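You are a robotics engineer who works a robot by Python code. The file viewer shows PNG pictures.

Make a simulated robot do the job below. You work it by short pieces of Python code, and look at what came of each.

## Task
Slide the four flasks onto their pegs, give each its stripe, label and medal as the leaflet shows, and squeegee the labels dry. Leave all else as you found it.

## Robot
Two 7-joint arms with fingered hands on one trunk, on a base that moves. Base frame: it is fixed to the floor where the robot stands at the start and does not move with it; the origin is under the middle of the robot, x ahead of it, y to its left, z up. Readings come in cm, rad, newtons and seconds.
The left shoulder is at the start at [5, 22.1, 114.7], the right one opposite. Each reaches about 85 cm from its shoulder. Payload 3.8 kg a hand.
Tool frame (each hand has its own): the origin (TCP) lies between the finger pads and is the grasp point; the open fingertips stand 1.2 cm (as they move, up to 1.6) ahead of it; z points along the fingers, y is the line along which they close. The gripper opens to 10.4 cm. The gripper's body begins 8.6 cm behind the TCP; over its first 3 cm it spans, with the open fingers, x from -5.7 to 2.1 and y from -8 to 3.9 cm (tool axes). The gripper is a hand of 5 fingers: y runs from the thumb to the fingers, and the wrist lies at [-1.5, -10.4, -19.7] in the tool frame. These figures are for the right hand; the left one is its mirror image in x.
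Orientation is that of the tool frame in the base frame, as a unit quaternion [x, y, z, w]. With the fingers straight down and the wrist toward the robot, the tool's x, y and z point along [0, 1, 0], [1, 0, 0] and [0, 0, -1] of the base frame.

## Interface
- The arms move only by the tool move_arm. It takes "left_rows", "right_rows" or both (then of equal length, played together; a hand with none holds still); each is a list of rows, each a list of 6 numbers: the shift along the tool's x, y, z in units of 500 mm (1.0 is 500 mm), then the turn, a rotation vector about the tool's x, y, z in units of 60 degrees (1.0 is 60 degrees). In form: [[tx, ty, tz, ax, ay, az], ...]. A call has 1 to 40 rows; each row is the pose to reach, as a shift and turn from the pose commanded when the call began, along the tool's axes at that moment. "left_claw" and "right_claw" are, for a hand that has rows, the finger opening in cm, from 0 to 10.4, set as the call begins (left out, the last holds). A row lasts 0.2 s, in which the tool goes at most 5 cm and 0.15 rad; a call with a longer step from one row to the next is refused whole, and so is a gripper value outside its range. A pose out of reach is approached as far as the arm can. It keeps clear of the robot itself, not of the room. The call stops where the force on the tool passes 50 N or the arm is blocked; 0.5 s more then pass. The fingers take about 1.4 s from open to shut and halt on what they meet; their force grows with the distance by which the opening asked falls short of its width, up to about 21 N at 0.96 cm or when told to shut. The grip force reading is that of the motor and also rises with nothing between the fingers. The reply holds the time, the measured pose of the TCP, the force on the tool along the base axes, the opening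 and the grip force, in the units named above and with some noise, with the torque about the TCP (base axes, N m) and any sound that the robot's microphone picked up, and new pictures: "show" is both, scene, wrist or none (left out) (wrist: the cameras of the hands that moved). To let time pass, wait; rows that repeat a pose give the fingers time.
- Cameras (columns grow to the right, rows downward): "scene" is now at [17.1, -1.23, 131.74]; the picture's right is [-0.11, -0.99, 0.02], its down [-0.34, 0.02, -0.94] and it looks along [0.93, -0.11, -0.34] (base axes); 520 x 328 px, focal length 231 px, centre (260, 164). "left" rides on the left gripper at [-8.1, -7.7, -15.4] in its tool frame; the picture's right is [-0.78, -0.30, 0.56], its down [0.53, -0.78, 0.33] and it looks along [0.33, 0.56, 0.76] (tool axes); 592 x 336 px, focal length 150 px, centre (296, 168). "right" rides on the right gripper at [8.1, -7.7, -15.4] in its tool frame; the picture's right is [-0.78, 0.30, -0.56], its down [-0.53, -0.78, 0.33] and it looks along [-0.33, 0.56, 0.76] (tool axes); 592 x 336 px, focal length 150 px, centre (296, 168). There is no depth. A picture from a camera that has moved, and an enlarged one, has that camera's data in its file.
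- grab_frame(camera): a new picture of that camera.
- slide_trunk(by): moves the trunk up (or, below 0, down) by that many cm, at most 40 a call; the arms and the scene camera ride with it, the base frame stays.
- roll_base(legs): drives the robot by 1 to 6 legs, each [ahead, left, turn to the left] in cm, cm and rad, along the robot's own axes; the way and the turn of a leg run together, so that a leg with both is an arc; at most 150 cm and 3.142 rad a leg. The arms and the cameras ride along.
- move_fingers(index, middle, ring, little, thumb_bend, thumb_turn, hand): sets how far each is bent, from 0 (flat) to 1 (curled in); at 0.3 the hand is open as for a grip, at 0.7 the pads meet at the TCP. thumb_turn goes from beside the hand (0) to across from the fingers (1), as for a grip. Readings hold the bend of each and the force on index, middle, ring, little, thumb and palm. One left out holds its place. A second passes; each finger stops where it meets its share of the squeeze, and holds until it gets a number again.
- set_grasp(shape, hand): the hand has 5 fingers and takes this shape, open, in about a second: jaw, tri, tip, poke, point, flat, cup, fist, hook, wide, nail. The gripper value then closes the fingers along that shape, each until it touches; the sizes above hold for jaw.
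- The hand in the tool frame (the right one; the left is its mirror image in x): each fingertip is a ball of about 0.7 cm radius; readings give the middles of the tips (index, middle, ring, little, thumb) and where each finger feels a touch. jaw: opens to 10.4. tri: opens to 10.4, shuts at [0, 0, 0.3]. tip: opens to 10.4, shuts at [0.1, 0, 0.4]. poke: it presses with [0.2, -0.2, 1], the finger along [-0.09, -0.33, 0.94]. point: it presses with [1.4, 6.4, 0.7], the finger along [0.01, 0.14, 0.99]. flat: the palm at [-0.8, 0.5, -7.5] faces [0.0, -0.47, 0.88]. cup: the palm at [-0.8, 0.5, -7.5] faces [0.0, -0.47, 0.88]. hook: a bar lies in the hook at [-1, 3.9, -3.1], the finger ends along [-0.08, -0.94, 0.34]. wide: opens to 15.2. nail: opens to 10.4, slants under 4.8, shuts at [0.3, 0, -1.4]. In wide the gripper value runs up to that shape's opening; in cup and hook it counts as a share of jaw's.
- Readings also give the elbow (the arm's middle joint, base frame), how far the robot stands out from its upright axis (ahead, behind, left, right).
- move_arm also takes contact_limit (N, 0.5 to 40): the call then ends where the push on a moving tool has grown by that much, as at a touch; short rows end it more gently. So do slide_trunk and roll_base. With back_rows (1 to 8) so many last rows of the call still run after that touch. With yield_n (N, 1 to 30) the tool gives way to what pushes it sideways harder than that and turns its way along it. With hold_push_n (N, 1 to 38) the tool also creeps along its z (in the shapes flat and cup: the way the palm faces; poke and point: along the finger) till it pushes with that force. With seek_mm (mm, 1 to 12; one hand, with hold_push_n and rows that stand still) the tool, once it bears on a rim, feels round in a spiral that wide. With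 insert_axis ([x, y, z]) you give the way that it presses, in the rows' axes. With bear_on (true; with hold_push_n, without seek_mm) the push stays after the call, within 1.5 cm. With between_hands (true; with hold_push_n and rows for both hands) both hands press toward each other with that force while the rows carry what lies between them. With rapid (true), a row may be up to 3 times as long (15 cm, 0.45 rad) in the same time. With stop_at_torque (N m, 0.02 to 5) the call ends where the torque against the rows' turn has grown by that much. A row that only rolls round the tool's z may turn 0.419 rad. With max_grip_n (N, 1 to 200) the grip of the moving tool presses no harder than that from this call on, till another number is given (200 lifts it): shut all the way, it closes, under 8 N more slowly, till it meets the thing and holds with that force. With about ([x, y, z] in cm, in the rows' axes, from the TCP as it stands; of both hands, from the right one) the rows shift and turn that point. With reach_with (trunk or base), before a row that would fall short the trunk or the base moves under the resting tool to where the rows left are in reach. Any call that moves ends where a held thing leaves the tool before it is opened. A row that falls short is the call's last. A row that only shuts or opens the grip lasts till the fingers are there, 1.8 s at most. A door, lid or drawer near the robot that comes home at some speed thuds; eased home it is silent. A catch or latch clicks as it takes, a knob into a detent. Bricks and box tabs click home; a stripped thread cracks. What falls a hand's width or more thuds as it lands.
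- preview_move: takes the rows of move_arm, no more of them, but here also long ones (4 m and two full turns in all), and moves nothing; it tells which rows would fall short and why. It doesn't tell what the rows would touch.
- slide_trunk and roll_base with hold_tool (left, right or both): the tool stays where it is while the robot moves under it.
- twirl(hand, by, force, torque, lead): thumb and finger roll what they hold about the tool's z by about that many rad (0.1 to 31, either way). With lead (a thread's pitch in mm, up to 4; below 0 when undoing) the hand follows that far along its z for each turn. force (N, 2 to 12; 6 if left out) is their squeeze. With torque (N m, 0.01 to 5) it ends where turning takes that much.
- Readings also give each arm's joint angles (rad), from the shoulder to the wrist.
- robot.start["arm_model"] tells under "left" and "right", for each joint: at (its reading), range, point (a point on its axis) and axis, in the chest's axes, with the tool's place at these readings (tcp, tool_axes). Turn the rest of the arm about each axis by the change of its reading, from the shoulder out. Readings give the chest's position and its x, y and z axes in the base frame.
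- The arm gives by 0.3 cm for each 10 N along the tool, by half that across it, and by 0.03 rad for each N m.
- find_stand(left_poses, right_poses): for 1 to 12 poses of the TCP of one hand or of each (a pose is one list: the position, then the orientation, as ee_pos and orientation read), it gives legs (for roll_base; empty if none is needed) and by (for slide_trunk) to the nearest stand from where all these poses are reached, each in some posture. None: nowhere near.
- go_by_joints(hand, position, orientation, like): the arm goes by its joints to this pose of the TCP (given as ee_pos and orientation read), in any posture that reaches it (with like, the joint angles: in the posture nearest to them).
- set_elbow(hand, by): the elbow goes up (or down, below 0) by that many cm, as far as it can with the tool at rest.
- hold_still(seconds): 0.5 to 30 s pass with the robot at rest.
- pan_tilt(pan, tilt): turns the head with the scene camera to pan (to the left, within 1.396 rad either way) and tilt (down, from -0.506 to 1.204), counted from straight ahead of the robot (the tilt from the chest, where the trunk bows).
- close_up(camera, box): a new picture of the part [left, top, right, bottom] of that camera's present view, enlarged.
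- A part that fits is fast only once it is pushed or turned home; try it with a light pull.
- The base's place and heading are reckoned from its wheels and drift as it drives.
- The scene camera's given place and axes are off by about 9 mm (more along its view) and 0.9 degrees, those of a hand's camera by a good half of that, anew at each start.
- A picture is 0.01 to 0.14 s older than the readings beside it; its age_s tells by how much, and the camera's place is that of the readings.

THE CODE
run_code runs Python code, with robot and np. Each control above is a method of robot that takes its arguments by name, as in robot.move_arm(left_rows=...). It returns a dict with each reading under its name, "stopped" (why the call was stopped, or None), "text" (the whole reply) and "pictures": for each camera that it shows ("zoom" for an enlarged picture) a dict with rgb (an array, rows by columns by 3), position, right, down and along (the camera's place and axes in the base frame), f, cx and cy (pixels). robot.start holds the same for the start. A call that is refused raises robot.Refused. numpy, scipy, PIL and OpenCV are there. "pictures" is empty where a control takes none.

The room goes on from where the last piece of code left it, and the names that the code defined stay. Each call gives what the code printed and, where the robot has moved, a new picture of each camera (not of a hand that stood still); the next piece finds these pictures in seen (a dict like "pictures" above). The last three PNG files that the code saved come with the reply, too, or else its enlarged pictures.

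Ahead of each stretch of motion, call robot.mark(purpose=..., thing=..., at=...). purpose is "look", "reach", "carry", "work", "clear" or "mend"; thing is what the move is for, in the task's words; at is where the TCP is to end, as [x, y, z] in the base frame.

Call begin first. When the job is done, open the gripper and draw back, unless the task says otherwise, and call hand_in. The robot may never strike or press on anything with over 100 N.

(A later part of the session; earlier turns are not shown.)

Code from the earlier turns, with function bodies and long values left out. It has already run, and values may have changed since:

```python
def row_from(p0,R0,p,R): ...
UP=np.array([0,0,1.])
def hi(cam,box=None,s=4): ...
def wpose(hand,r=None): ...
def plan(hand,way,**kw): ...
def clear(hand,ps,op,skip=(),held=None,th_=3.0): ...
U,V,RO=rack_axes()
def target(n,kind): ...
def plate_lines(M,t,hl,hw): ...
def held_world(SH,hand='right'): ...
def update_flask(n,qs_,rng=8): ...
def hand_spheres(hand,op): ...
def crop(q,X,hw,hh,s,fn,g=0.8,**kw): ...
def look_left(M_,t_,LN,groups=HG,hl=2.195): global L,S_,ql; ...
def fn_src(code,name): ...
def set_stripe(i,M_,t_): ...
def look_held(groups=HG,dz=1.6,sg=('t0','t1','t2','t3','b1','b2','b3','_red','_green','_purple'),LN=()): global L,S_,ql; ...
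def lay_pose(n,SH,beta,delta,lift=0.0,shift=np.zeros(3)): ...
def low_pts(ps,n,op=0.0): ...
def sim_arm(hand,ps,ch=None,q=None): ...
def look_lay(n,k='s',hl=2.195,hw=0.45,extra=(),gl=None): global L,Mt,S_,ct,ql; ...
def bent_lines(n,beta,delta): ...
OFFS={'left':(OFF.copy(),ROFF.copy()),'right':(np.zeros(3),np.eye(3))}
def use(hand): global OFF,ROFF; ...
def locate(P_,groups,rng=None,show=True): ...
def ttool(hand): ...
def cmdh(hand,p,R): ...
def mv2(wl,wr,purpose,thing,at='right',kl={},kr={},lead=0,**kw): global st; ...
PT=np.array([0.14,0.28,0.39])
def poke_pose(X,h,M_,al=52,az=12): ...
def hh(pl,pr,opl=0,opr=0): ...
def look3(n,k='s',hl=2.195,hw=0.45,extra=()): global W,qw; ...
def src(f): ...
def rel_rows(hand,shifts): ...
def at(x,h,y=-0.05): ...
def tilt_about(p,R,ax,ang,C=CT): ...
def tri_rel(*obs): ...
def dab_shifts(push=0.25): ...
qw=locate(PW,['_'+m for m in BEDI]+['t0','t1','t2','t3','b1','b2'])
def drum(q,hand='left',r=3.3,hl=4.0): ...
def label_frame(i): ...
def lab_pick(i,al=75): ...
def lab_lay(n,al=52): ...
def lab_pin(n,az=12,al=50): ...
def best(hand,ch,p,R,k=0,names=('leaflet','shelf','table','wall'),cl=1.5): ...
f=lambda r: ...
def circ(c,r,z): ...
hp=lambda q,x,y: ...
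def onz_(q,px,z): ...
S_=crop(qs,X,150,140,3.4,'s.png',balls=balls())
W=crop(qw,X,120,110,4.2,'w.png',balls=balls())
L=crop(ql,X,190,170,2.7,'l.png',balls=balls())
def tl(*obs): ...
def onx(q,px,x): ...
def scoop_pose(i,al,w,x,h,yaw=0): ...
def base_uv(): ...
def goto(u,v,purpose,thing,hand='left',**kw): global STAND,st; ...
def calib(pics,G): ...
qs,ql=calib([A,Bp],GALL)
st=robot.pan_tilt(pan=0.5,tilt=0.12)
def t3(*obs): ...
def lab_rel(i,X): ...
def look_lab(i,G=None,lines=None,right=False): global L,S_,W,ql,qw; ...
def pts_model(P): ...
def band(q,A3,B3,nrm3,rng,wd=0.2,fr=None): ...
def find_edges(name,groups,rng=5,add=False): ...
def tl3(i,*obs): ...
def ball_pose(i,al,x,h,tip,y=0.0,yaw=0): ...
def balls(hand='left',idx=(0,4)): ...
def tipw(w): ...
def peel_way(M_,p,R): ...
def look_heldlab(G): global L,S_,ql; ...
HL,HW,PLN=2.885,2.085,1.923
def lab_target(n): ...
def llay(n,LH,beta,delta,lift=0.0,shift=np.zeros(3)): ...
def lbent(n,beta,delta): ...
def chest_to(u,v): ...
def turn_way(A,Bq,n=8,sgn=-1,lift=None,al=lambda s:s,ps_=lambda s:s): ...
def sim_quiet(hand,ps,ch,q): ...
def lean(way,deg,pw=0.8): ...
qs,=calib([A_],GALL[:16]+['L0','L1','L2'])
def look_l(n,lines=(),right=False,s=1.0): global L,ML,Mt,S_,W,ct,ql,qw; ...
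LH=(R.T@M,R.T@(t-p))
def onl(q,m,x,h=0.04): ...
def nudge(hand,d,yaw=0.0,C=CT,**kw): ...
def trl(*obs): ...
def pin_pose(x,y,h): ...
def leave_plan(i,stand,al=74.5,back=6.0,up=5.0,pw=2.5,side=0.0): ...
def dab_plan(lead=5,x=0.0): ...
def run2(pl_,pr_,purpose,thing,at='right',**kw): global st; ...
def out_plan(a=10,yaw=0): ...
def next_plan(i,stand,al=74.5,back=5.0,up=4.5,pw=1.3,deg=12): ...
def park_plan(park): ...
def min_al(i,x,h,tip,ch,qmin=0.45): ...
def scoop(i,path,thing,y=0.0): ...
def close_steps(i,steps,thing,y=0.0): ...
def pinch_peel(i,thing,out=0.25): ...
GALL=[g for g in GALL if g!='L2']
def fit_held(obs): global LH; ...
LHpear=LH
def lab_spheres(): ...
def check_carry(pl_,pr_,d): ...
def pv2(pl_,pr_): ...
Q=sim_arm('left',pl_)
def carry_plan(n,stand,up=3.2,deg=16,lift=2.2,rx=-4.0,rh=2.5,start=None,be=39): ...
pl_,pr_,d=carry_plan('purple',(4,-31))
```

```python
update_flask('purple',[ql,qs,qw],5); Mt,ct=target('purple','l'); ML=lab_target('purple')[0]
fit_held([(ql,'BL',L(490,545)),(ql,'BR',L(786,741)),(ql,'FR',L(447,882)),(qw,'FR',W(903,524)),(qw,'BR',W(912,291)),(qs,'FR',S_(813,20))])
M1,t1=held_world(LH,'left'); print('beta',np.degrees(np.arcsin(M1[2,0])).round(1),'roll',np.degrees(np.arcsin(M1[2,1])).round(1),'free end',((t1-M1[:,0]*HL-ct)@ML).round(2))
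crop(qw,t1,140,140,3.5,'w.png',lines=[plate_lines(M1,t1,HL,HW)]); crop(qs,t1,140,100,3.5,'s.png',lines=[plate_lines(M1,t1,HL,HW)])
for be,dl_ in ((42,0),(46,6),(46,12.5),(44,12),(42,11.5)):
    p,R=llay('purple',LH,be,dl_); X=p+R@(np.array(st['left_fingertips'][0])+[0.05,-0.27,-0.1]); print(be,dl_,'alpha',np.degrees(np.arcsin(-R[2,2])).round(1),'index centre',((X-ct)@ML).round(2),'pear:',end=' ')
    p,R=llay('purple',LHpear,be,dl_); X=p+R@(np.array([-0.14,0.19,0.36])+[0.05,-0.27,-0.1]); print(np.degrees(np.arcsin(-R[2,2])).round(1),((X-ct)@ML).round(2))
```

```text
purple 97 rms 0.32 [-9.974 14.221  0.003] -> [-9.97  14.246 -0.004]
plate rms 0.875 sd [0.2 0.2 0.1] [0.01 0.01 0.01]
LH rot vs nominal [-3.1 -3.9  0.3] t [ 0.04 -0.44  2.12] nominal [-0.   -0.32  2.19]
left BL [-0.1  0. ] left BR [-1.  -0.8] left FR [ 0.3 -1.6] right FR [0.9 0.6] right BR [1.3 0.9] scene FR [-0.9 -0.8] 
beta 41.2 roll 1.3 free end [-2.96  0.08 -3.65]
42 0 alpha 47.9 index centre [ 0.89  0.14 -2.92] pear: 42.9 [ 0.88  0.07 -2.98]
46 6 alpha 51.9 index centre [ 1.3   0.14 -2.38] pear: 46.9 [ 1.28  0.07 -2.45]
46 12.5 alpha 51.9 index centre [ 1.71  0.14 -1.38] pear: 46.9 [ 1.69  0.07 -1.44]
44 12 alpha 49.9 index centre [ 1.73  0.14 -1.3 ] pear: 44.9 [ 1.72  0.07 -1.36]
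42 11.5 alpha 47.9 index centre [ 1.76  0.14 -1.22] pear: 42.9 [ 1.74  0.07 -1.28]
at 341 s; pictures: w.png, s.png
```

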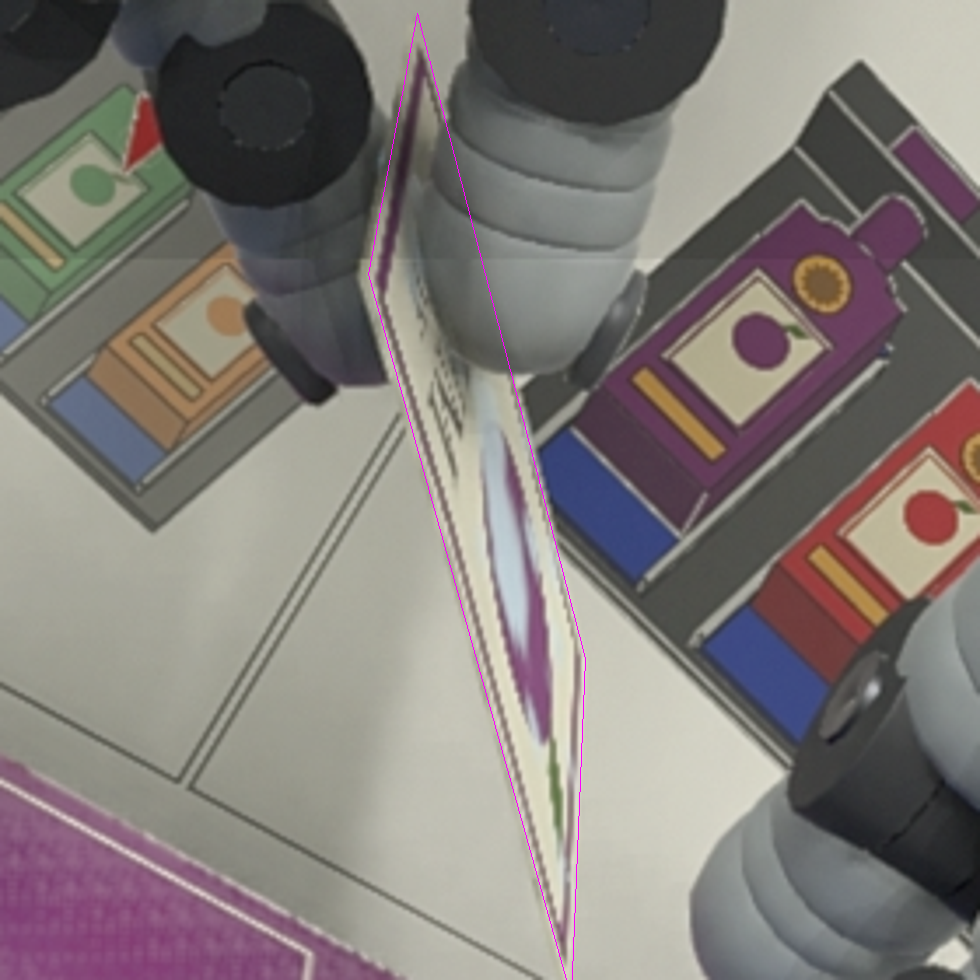

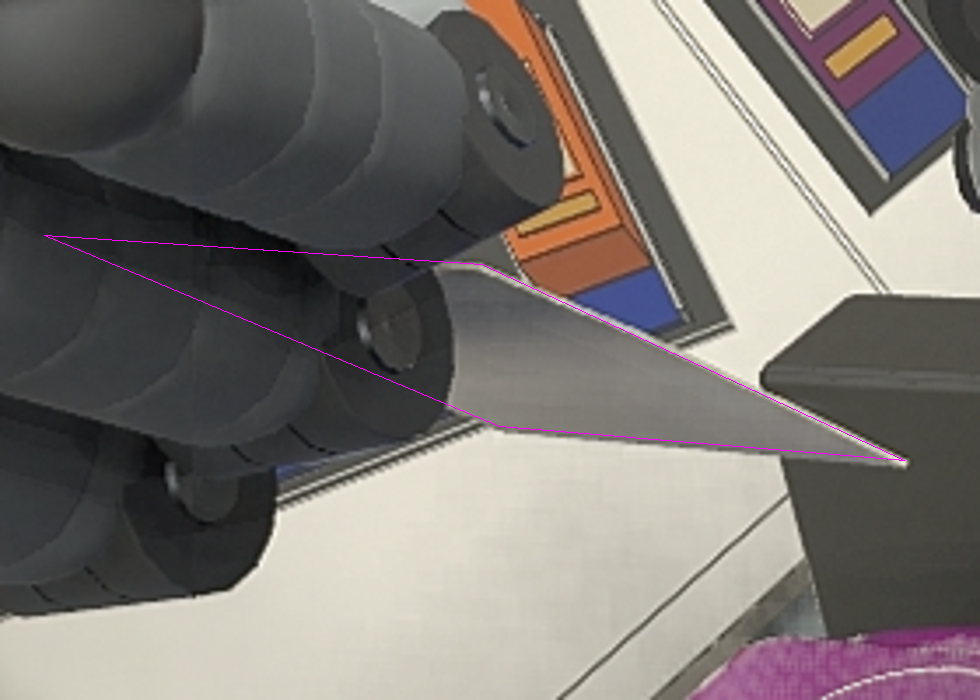

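```python
def lay_plan(n,be=44,dl=12,far=0.12,left=0.0,hov=0.9):
    sh=-ML[:,0]*far+ML[:,1]*left; c=lambda P:cmdh('left',*P)
    wl=[(*c(llay(n,LH,be-2,0,lift=0.8,shift=sh)),0.6),(*c(llay(n,LH,be-1,0,shift=sh)),0.3)]+[(*c(llay(n,LH,be-1+s,dl*s,shift=sh)),0.3) for s in (0.33,0.66,1.0)]
    pl_,_=plan('left',wl,v=0.7,w=0.05,v0=0.6,v1=0.3)
    pr_,_=plan('right',[(*pin_pose(-3.6,2.2,2.2),1.5),(*pin_pose(-1.0,2.0,1.3),1.0),pin_pose(0.1,1.92,hov)],v=0.9,v0=0.5,v1=0.3)
    k=max(len(pl_)-len(pr_)+2,0); pr_=[wpose('right')]*k+pr_
    return pl_,pr_
pl_,pr_=lay_plan('purple'); n=max(len(pl_),len(pr_)); print(len(pl_),len(pr_),[hh(pl_[min(i,len(pl_)-1)],pr_[min(i,len(pr_)-1)],0)[0] for i in range(n)])
print([((p+R@PT-ct)@Mt).round(1).tolist() for p,R in pr_]); print([round(float(p[2]-ct[2]),1) for p,R in pl_])
sim_arm('left',pl_); clear('left',pl_,0); sim_arm('right',pr_); clear('right',pr_,0); pv2(pl_,pr_); print(OFFS)
```

```text
10 12 [3.72, 3.74, 3.63, 3.45, 3.25, 3.02, 2.73, 2.29, 1.87, 1.62, 1.46, 1.4]
[[-4.2, 2.7, -6.6], [-4.2, 2.7, -6.6], [-4.1, 2.6, -6.0], [-4.0, 2.5, -5.2], [-3.9, 2.4, -4.4], [-3.6, 2.3, -3.5], [-3.1, 2.2, -2.9], [-2.3, 2.1, -2.5], [-1.5, 2.0, -2.2], [-0.8, 2.0, -2.0], [-0.3, 1.9, -1.8], [0.0, 1.9, -1.6]]
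[6.4, 5.8, 5.1, 4.5, 3.9, 3.3, 2.7, 2.3, 1.9, 1.7]
end q [ 2.3   1.21 -1.39  1.91  1.89 -1.9  -2.26] min margins [0.59 1.35 1.18 0.6  0.97 0.03 0.73] err 0.0
arm clearance {}
clearance {'purple': (0.2, 9, [-0.1, 0.7, 0.4]), 'beds': (2.7, 9, [-0.1, 0.7, 0.4])}
end q [ 2.25 -0.03 -1.76  1.11 -0.22  0.54  2.06] min margins [0.63 0.37 0.81 1.08 2.65 1.39 0.9 ] err 0.0
arm clearance {}
clearance {'purple': (0.4, 11, [0.1, -0.7, 0.3]), 'red': (2.3, 7, [0.1, -1.9, -1.8]), 'beds': (2.9, 11, [0.1, -0.7, 0.3])}
every row is in reach
left fingertips at the last pose, as now bent (base frame): [[53.8, 17.9, 93.4], [51.2, 15.9, 98.5], [51.6, 14.4, 99.3], [51.8, 13.2, 99.9], [54.7, 18.1, 94.3]]
right fingertips at the last pose, as now bent (base frame): [[57.2, 18.7, 93.9], [59.4, 16.0, 97.8], [61.2, 15.9, 98.2], [62.5, 15.8, 98.7], [57.9, 16.0, 97.3]]
{'left': (array([ 0.028,  0.028, -0.05 ]), array([[ 1.   , -0.   ,  0.005],
       [ 0.   ,  1.   , -0.006],
       [-0.005,  0.006,  1.   ]])), 'right': (array([-0.009,  0.084, -0.043]), array([[ 1.   ,  0.003, -0.003],
       [-0.003,  1.   , -0.001],
       [ 0.003,  0.001,  1.   ]]))}
at 341 s; pictures: scene
```

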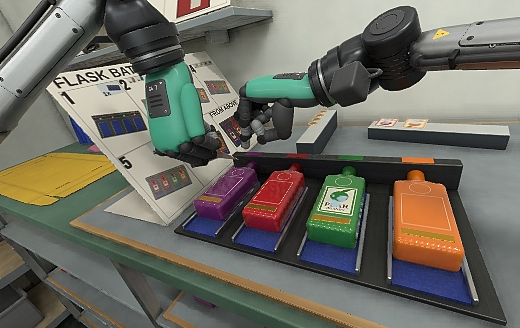

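```python
run2(pl_,pr_,'carry','plum label',at='left')
look_l('purple',right=True,lines=lambda:lbent('purple',44,12))
```

```text
t=344.1 stop=None left rk=[-12.16  14.45   6.  ] F=[-0.1, 0.9, 0.1] T=[0.01, -0.02, 0.05] w=0.0 gf=3.7 ff=[3.4, 0.1, 0.0, 0.1, 4.0, 0.1] el=[ 29.  18. 101.] q=[2.286, 1.208, -1.367, 1.904, 1.887, -1.915, -2.269]
   | left_touch: [[-0.08, -0.12, 0.39], -, -, -, [-0.15, -0.19, 0.41]]
   | left joints allow a turn about the tool's z of: [1.047, -2.443]
   | right joints allow a turn about the tool's z of: [0.873, -0.524]
t=344.1 stop=None right rk=[-8.34 13.88  6.01] F=[-0.7, 0.2, 0.6] T=[-0.01, 0.01, -0.02] w=0.01 gf=0.0 ff=[0.0, 0.1, 0.0, 0.0, 0.0, 0.0] el=[ 44. -49. 105.] q=[2.251, -0.023, -1.756, 1.121, -0.216, 0.536, 2.054]
   | left_touch: [[-0.08, -0.12, 0.39], -, -, -, [-0.15, -0.19, 0.41]]
   | left joints allow a turn about the tool's z of: [1.047, -2.443]
   | right joints allow a turn about the tool's z of: [0.873, -0.524]
locate 57 rms 0.5 true [-12.2   14.43   6.  ] off [-0.03 -0.02 -0.01] [ 0.004  0.003 -0.001]
locate 30 rms 0.33 true [-8.37 13.93  6.07] off [-0.03  0.05  0.06] [-0.002 -0.002 -0.004]
right tip (left,far,down) [-0.17  1.74 -1.42]
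at 344 s; pictures: scene, right, left, l.png, s.png, w.png
```

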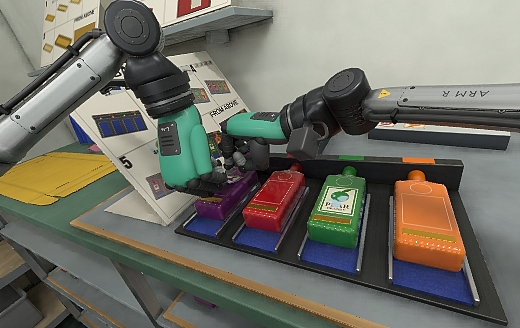

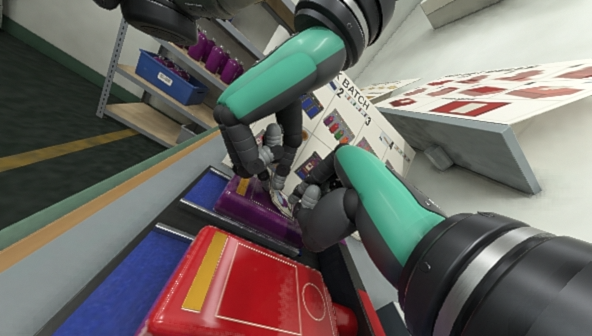

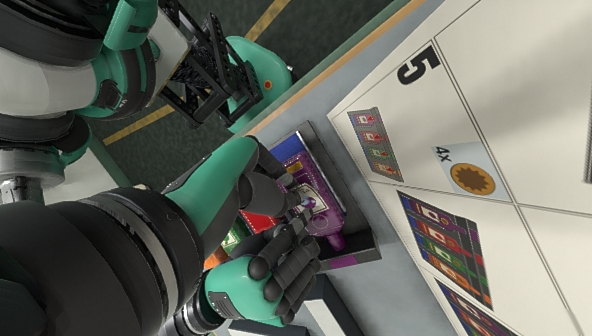

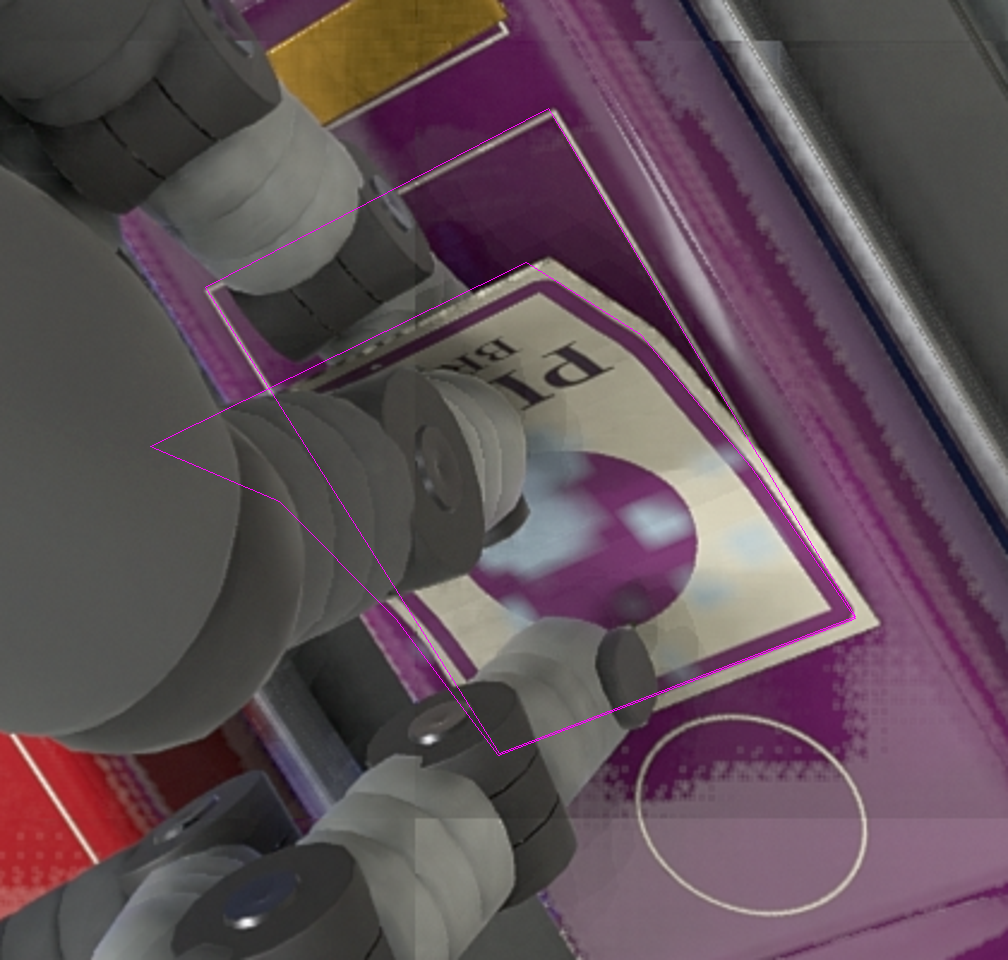

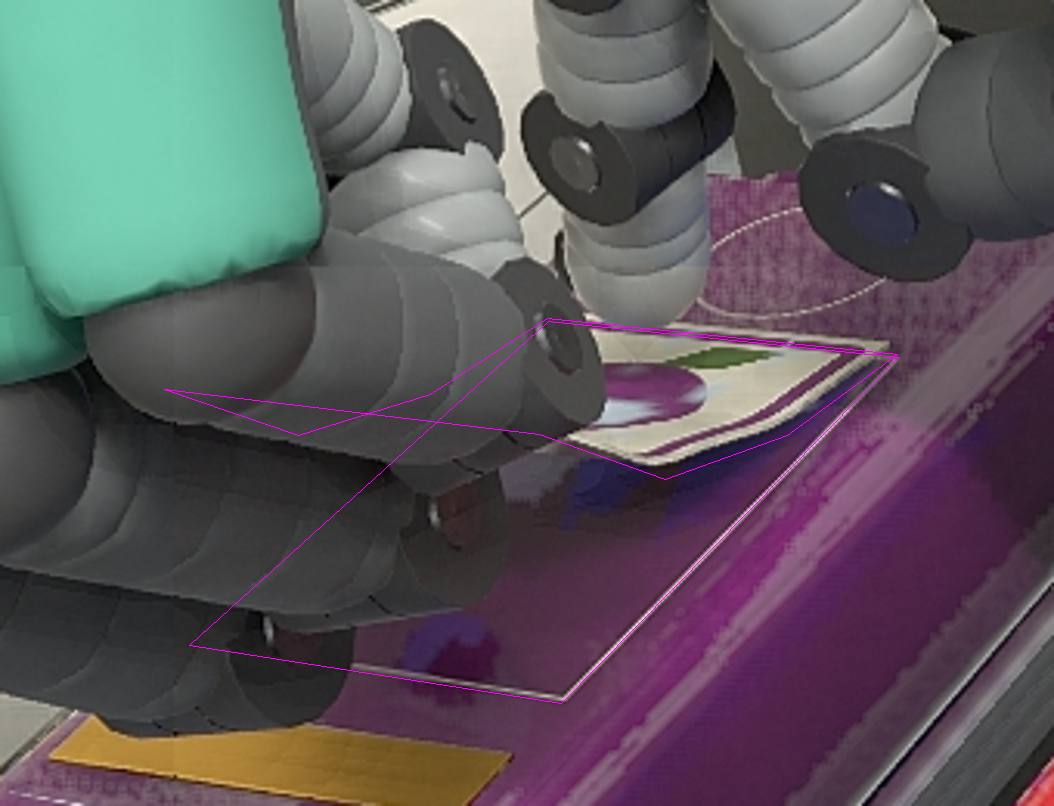

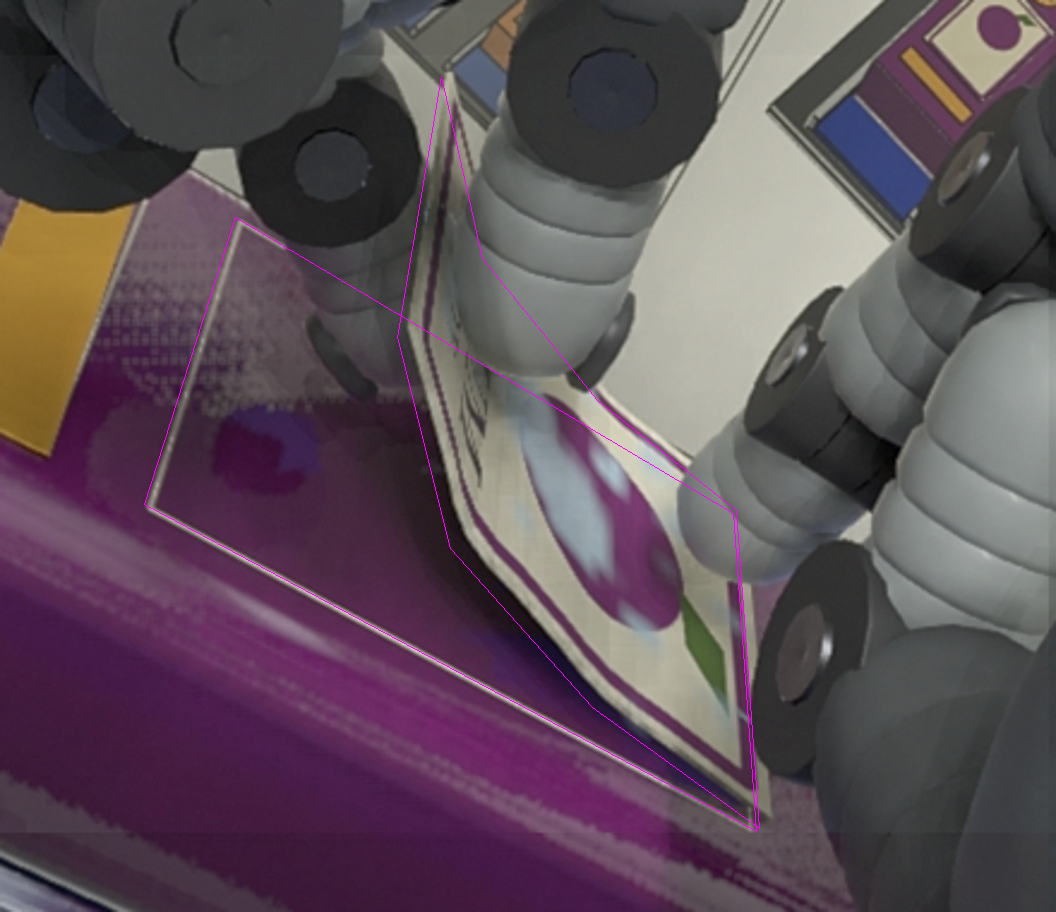

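```python
print('BR',onl(ql,L,(879,622)),'outline',onl(ql,L,(854,617),0))
print('FR',onl(qw,W,(773,817)),'outline',onl(qw,W,(756,828),0),'scene',onl(qs,S_,(889,342)),onl(qs,S_,(895,356),0), trl((qw,W,(773,817)),(qs,S_,(889,342))))
print('BL',trl((ql,L,(549,257)),(qw,W,(448,64))),'FL',trl((qw,W,(407,327)),(qs,S_,(553,425))))
print('hinge1 F',trl((qw,W,(463,535)),(qs,S_,(651,465))),'hinge2 F',trl((qw,W,(603,688)),(qs,S_,(778,424))))
print([((np.array(x)-ct)@ML).round(2).tolist() for x in lbent('purple',44,12)[0][4:8]])
```

```text
BR [-3.    2.27 -0.04] outline [-2.88  2.07  0.  ]
FR [-3.04 -1.87 -0.04] outline [-2.88 -2.05  0.  ] scene [-3.08 -1.87 -0.04] [-2.91 -2.03  0.  ] [-3.   -1.94 -0.09]
BL [ 2.18  2.3  -2.34] FL [ 2.28 -2.31 -2.5 ]
hinge1 F [ 0.75 -1.92 -1.03] hinge2 F [-0.98 -2.   -0.43]
[[2.21, -2.09, -2.3], [0.83, -2.09, -0.97], [-0.98, -2.09, -0.31], [-2.89, -2.09, -0.04]]
at 344 s; pictures: none, as the robot has not moved
```

```python
def pin_it(thing,dl,lead=1):
    p,R=wpose('left'); pl_=[(p+ML[:,0]*dl[0]+ML[:,1]*dl[1]+UP*(dl[2] if len(dl)>2 else 0),R)]
    pr_,_=plan('right',[pin_pose(0.1,1.92,-0.65)],v=0.45,v0=0.8,v1=0.6); pr_=[wpose('right')]*lead+pr_+[pr_[-1]]*3
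    run2(pl_,pr_,'work',thing)
pin_it('plum label',(0,-0.17))
look_l('purple',right=True)
```

```text
t=346.2 stop=None left rk=[-12.17  14.2    6.02] F=[0.0, 0.2, 0.8] T=[0.01, 0.01, 0.02] w=0.0 gf=4.0 ff=[3.5, 0.0, 0.0, 0.0, 3.4, 0.0] el=[ 29.  18. 101.] q=[2.285, 1.206, -1.365, 1.908, 1.888, -1.913, -2.264]
   | left_mean force: [0.24, 0.52, -0.11]
   | left_touch: [[-0.13, -0.09, 0.32], -, -, -, [-0.08, -0.25, 0.33]]
   | right_mean force: [-0.02, -0.7, 6.28]
   | right_touch: [[0.23, 0.12, 0.82], -, -, -, -]
   | left joints allow a turn about the tool's z of: [1.047, -2.618]
   | right joints allow a turn about the tool's z of: [0.873, -0.524]
t=346.2 stop=None right rk=[-8.45 13.76  4.96] F=[0.2, -2.2, 5.4] T=[0.0, 0.02, 0.0] w=0.01 gf=0.1 ff=[5.7, 0.0, 0.0, 0.0, 0.0, 0.1] el=[ 44. -50. 104.] q=[2.227, -0.014, -1.756, 1.138, -0.222, 0.518, 2.033]
   | left_mean force: [0.24, 0.52, -0.11]
   | left_touch: [[-0.13, -0.09, 0.32], -, -, -, [-0.08, -0.25, 0.33]]
   | right_mean force: [-0.02, -0.7, 6.28]
   | right_touch: [[0.23, 0.12, 0.82], -, -, -, -]
   | left joints allow a turn about the tool's z of: [1.047, -2.618]
   | right joints allow a turn about the tool's z of: [0.873, -0.524]
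locate 57 rms 0.5 true [-12.3   14.25   6.03] off [-0.13  0.05  0.01] [ 0.003  0.003 -0.003]
locate 37 rms 0.39 true [-8.4  13.78  4.95] off [ 0.05  0.03 -0.01] [-0.004 -0.003 -0.004]
right tip (left,far,down) [-0.1   1.82 -0.44]
at 346 s; pictures: scene, right, l.png, s.png, w.png
```

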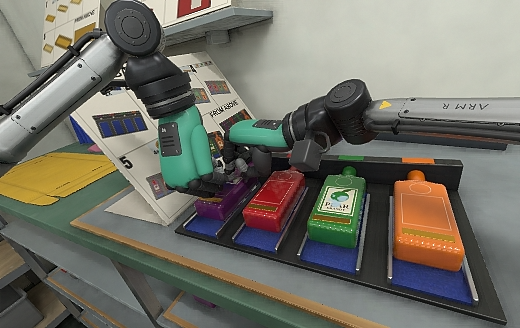

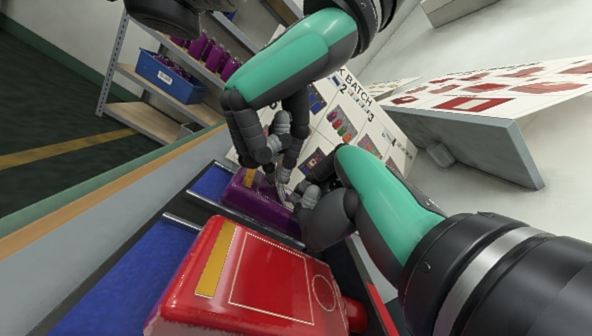

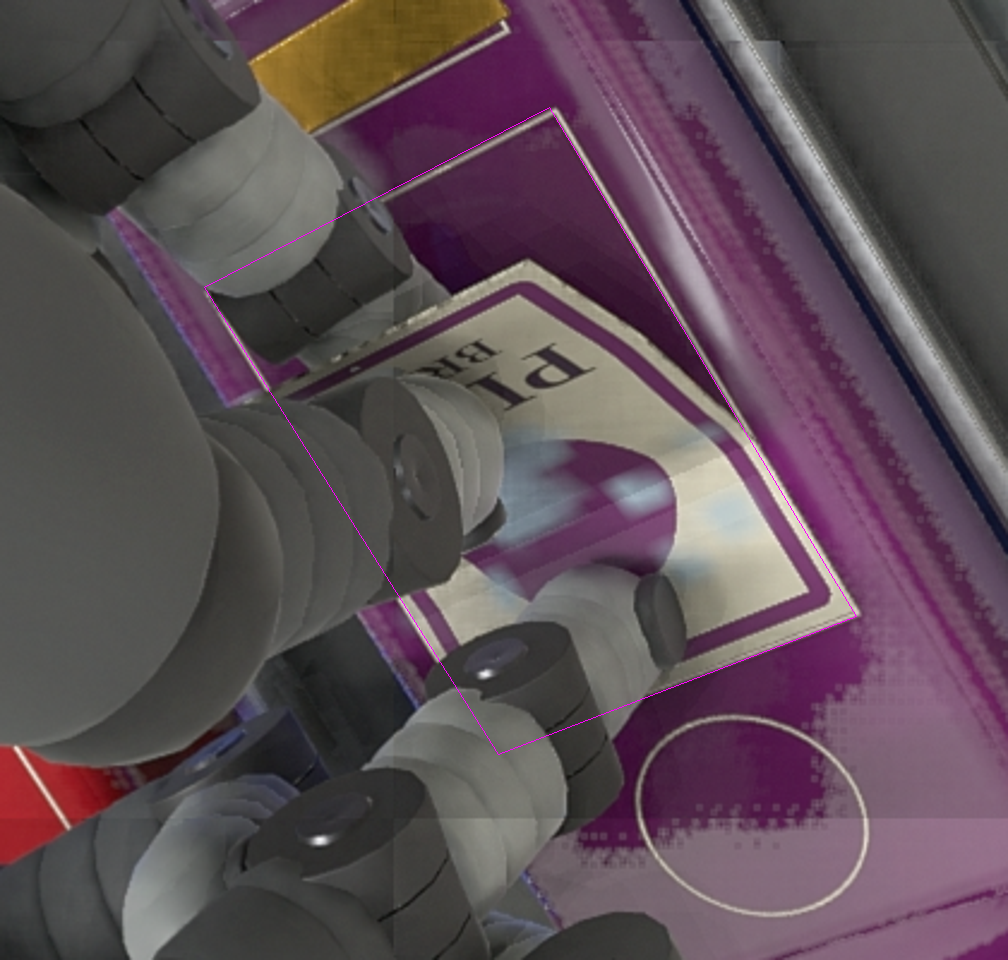

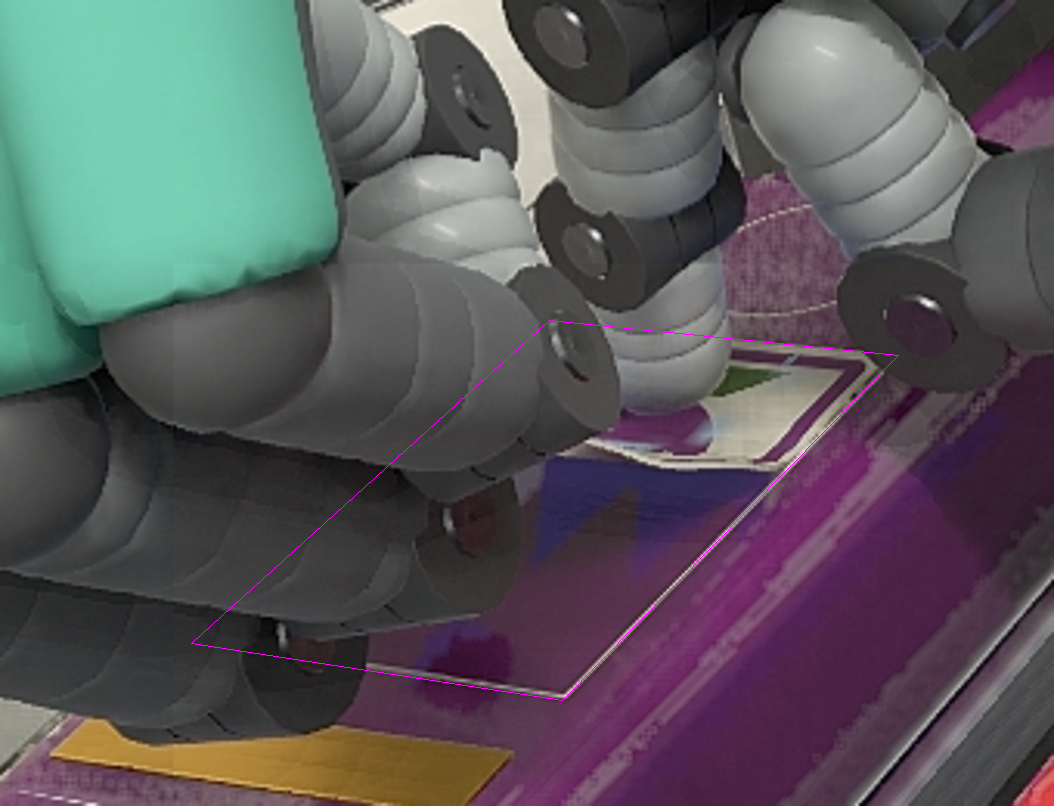

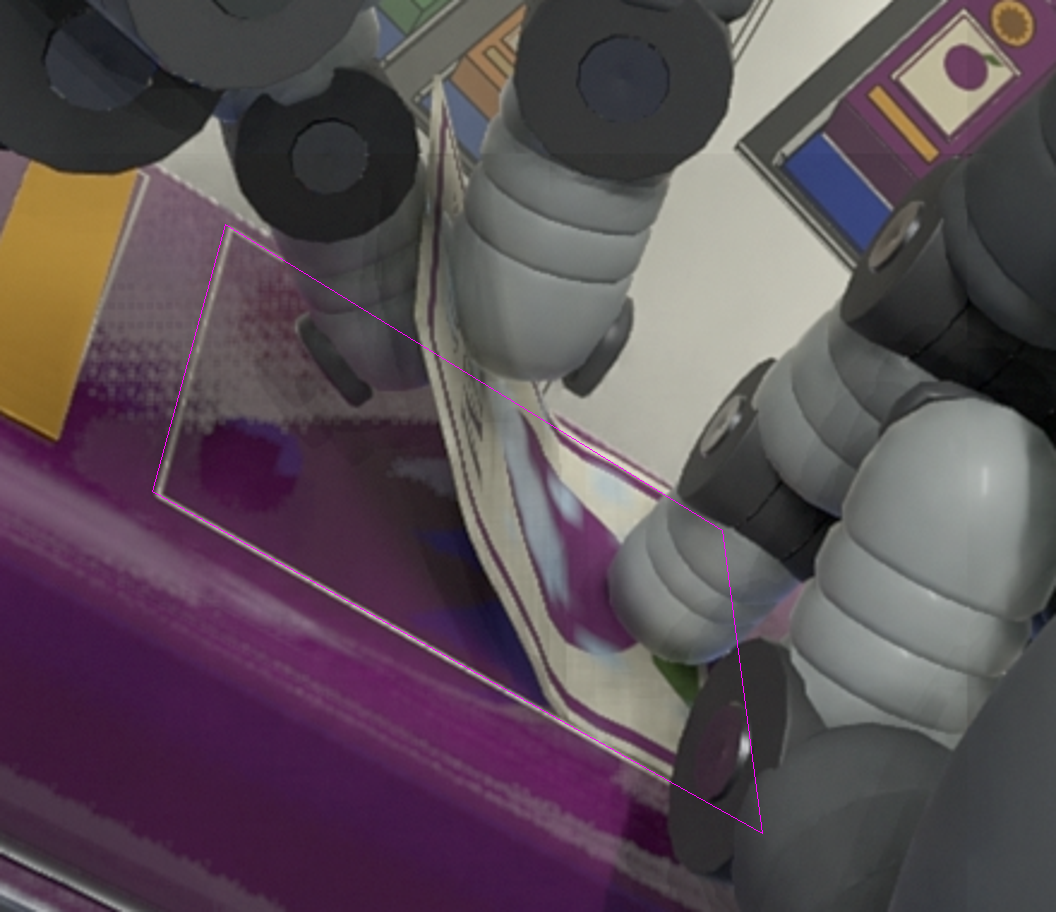

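```python
def release(thing,push=0.05):
    p,R=wpose('left'); pr,Rr=wpose('right')
    pl_=[(p+ML[:,0]*a+UP*b,R) for a,b in ((0.05,0.35),(0.15,0.5),(0.35,0.55),(0.6,0.55),(0.85,0.55),(0.95,0.55),(0.95,0.55))]
    pr_=[(pr-ML[:,0]*a-UP*push,Rr) for a in (0.05,0.1,0.2,0.3,0.4,0.42,0.42)]
    run2(pl_,pr_,'clear',thing,at='left',left_claw=1.0)
release('plum label',0.08)
look_l('purple',right=True)
```

```text
t=348.8 stop=None left rk=[-13.07  14.26   6.45] F=[0.8, 0.5, 0.3] T=[-0.03, 0.03, -0.01] w=0.87 gf=0.1 ff=[0.5, 0.0, 0.1, 0.0, 0.1, 0.0] el=[ 29.  18. 101.] q=[2.29, 1.222, -1.351, 1.93, 1.904, -1.927, -2.25]
   | left_touch: [[0.05, 0.51, 0.22], -, -, -, -]
   | right_touch: [[0.37, 0.31, 0.98], -, -, -, -]
   | left joints allow a turn about the tool's z of: [1.047, -2.443]
   | right joints allow a turn about the tool's z of: [0.873, -0.524]
t=348.8 stop=None right rk=[-8.01 13.9   4.88] F=[-0.7, -0.7, 6.7] T=[0.03, 0.05, 0.01] w=0.01 gf=0.1 ff=[6.4, 0.0, 0.0, 0.1, 0.0, 0.0] el=[ 45. -49. 104.] q=[2.218, -0.026, -1.752, 1.108, -0.22, 0.532, 2.026]
   | left_touch: [[0.05, 0.51, 0.22], -, -, -, -]
   | right_touch: [[0.37, 0.31, 0.98], -, -, -, -]
   | left joints allow a turn about the tool's z of: [1.047, -2.443]
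   | right joints allow a turn about the tool's z of: [0.873, -0.524]
locate 55 rms 0.53 true [-13.13  14.3    6.42] off [-0.06  0.04 -0.04] [ 0.003  0.003 -0.002]
locate 28 rms 0.47 true [-7.96 13.86  4.85] off [ 0.05 -0.04 -0.03] [-0.004 -0.004 -0.001]
right tip (left,far,down) [-0.02  2.28 -0.35]
at 349 s; pictures: scene, right, left, l.png, s.png, w.png
```

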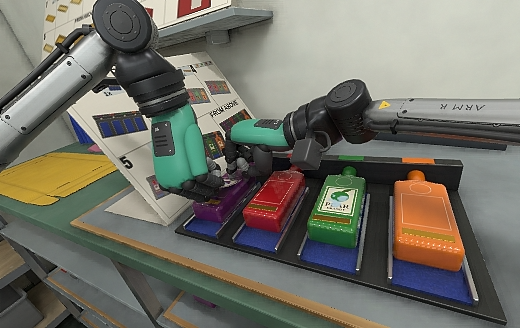

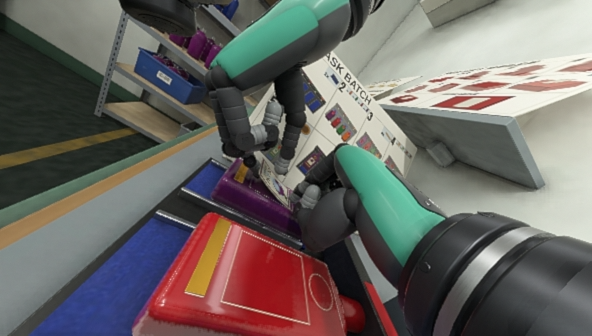

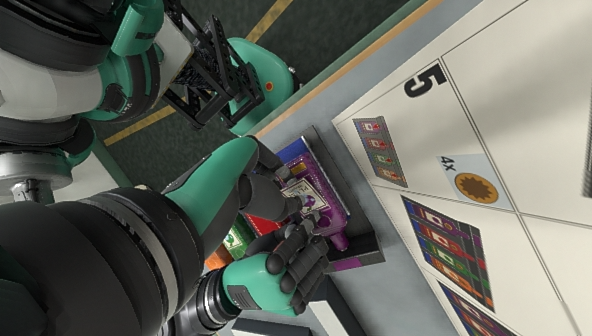

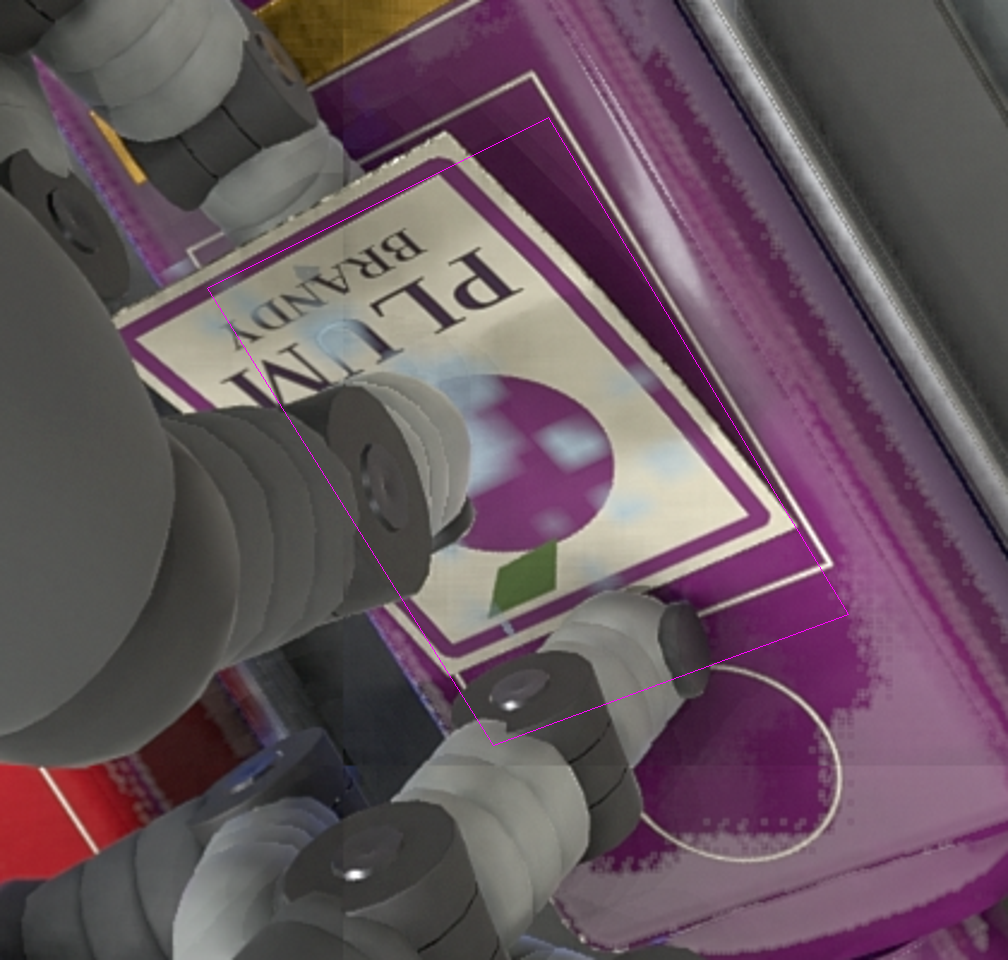

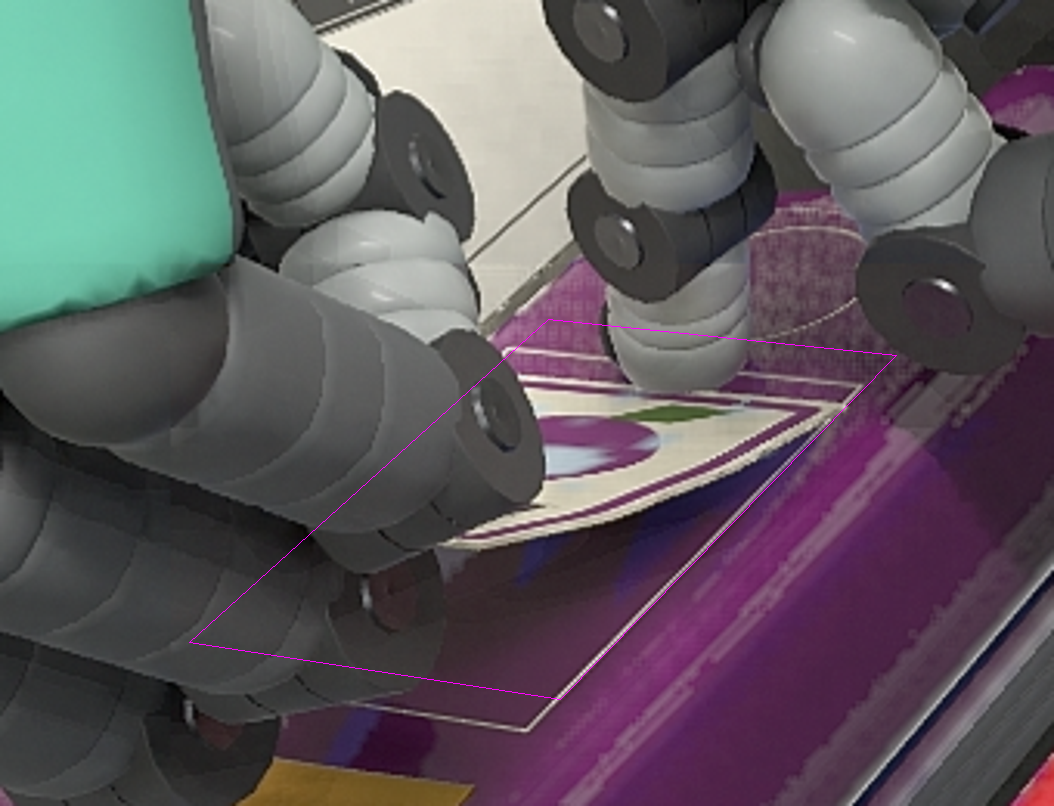

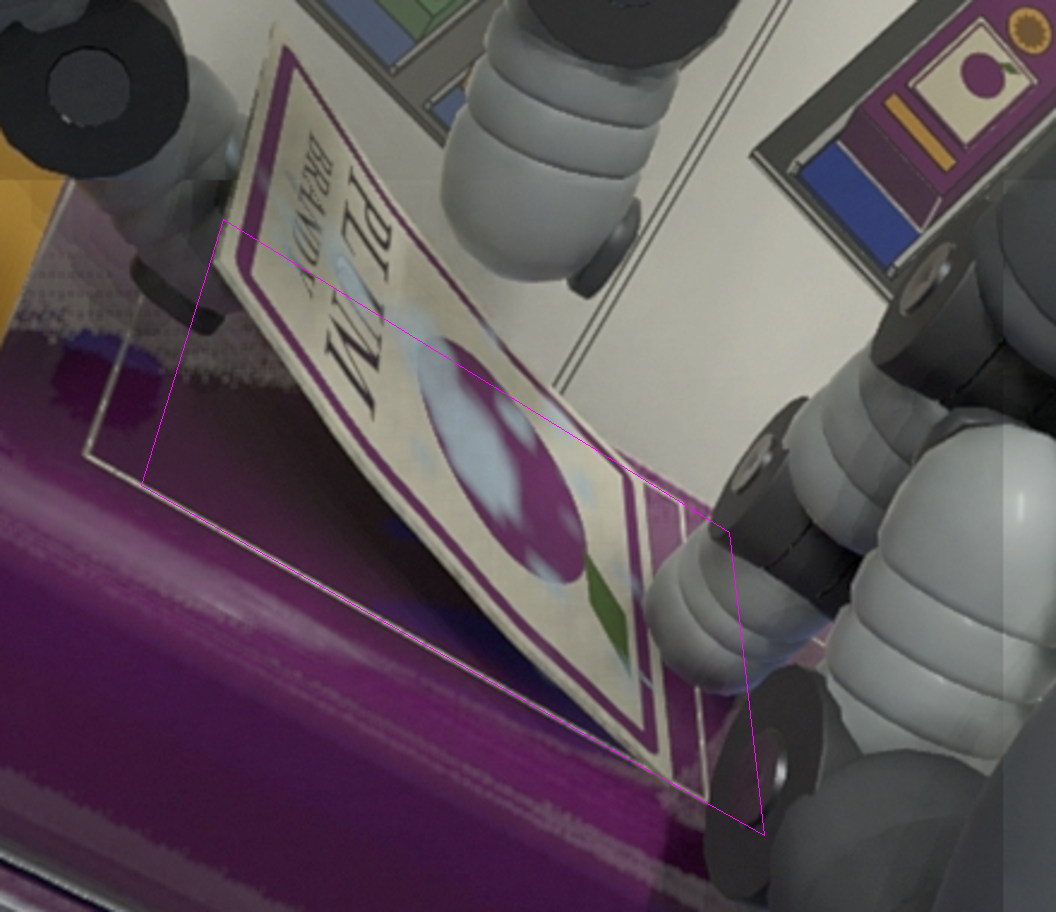

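```python
print('outline BR',onl(ql,L,(832,564),0),'BL',onl(ql,L,(532,74),0),'FL',onl(qw,W,(87,455),0),'FR',onl(qw,W,(707,801),0),'scene FL',onl(qs,S_,(526,730),0))
print('label BR',onl(ql,L,(797,526)),'FR',onl(ql,L,(452,676)),trl((qw,W,(668,779)),(qs,S_,(845,405))),trl((qw,W,(668,779)),(ql,L,(452,676))))
print('BL',trl((ql,L,(443,132)),(qw,W,(275,22))),'FL',trl((qw,W,(217,262)),(qs,S_,(470,550))))
print('hinge1 F',trl((qw,W,(335,440)),(qs,S_,(600,527))))
print('index',((balls()[0][0]-ct)@ML).round(2),'thumb',((balls()[1][0]-ct)@ML).round(2))
p,R=ttool('right'); print('right PT',((p+R@PT-ct)@ML).round(2),PT)
print(st['text'][:900])
```

```text
outline BR [-2.34  2.21  0.  ] BL [3.34 2.17 0.  ] FL [ 3.33 -2.09  0.  ] FR [-2.3  -2.06  0.  ] scene FL [ 3.35 -2.03  0.  ]
label BR [-1.82  2.12 -0.04] FR [-1.98 -2.04 -0.04] [-1.86 -2.13 -0.06] [-1.95 -2.05 -0.01]
BL [ 3.6   1.89 -1.94] FL [ 3.44 -2.11 -1.88]
hinge1 F [ 2.05 -2.3  -1.25]
index [ 3.24 -0.08 -1.34] thumb [ 1.57  0.22 -2.62]
right PT [-2.35  0.08 -0.34] [0.14 0.28 0.39]
clock: 348.8
left_ee_pos: [53.08, 17.36, 94.49]
left_orientation: [0.794, -0.501, 0.219, -0.265]
left_wrist_force: [0.8, 0.5, 0.3]
left_wrist_torque: [-0.03, 0.03, -0.01]
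left_grip_width: 0.87
left_gripper_force: 0.1
left_shape: tip
left_bend: [0.66, 0.93, 0.95, 0.96, 0.66, 1.0]
left_finger forces: [0.5, 0.0, 0.1, 0.0, 0.1, 0.0]
left_fingertips: [[-0.03, 1.17, 0.3], [0.75, -0.41, -4.67], [2.51, -0.63, -5.48], [3.56, -0.73, -6.19], [-0.05, -1.23, 0.29]]
left_touch: [[0.05, 0.51, 0.22], -, -, -, -]
left_joint angles: [2.29, 1.222, -1.351, 1.93, 1.904, -1.927, -2.25]
left_elbow: [21.7, 26.43, 101.15]
right_ee_pos: [57.97, 18.7, 92.91]
right_orientation: [-0.157, 0.939, 0.301, -0.05]
right_wrist_force: [-0.7, -0.7, 6.7]
right_wrist_torque: [0.03, 0.05, 0.01]
right_grip_width: 0.01
right_gripper_force: 0.1
right_shape: poke
right_bend: [0.71, 0.93, 0.95, 0.96, 1.0, 1.0]
right_finger forces: [
at 349 s; pictures: none, as the robot has not moved
```

```python
p,R=wpose('left'); pr,Rr=wpose('right'); F_=-ML[:,0]
pl_=[(p+F_*a-UP*b,R) for a,b in ((0.1,0),(0.25,0),(0.42,0),(0.55,0),(0.58,0),(0.6,0),(0.8,0.04),(1.05,0.08),(1.17,0.1),(1.17,0.1))]
Hh_=pin_pose(0.1,1.85,0.9)[0]
print(((Hh_-pr)@Mt).round(2))
pr_=[(pr+F_*a+UP*b,Rr) for a,b in ((0.15,0),(0.37,0),(0.6,0),(0.78,0),(0.82,0),(0.8,0.7),(0.5,1.5))]+[(pr+F_*0.0+UP*1.7,Rr),(Hh_+UP*0.45,Rr),(Hh_+UP*0.45,Rr)]
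run2(pl_,pr_,'mend','purple flask')
look_l('purple',right=True)
```

```text
[ 0.02 -0.5  -1.26]
t=352.3 stop=None left rk=[-11.86  14.24   6.39] F=[-0.2, -0.7, 0.9] T=[0.04, -0.02, 0.01] w=0.92 gf=0.0 ff=[0.4, 0.0, 0.0, 0.0, 0.1, 0.1] el=[ 29.  18. 102.] q=[2.274, 1.192, -1.36, 1.892, 1.881, -1.915, -2.267]
   | left_touch: [[0.01, 0.71, 0.17], -, -, -, -]
   | left joints allow a turn about the tool's z of: [1.047, -2.618]
   | right joints allow a turn about the tool's z of: [0.873, -0.524]
t=352.3 stop=None right rk=[-8.47 13.96  6.17] F=[0.1, 0.1, 0.7] T=[-0.03, 0.02, -0.03] w=0.01 gf=0.1 ff=[0.1, 0.0, 0.0, 0.0, 0.0, 0.1] el=[ 45. -50. 103.] q=[2.189, -0.017, -1.676, 1.117, -0.382, 0.55, 2.143]
   | left_touch: [[0.01, 0.71, 0.17], -, -, -, -]
   | left joints allow a turn about the tool's z of: [1.047, -2.618]
   | right joints allow a turn about the tool's z of: [0.873, -0.524]
locate 46 rms 0.58 true [-11.94  14.27   6.35] off [-0.09  0.03 -0.05] [ 0.002  0.001 -0.003]
locate 23 rms 0.46 true [-8.42 13.97  6.24] off [0.05 0.   0.07] [-0.001 -0.002 -0.003]
right tip (left,far,down) [-0.08  1.8  -1.69]
at 352 s; pictures: scene, right, left, l.png, s.png, w.png
```

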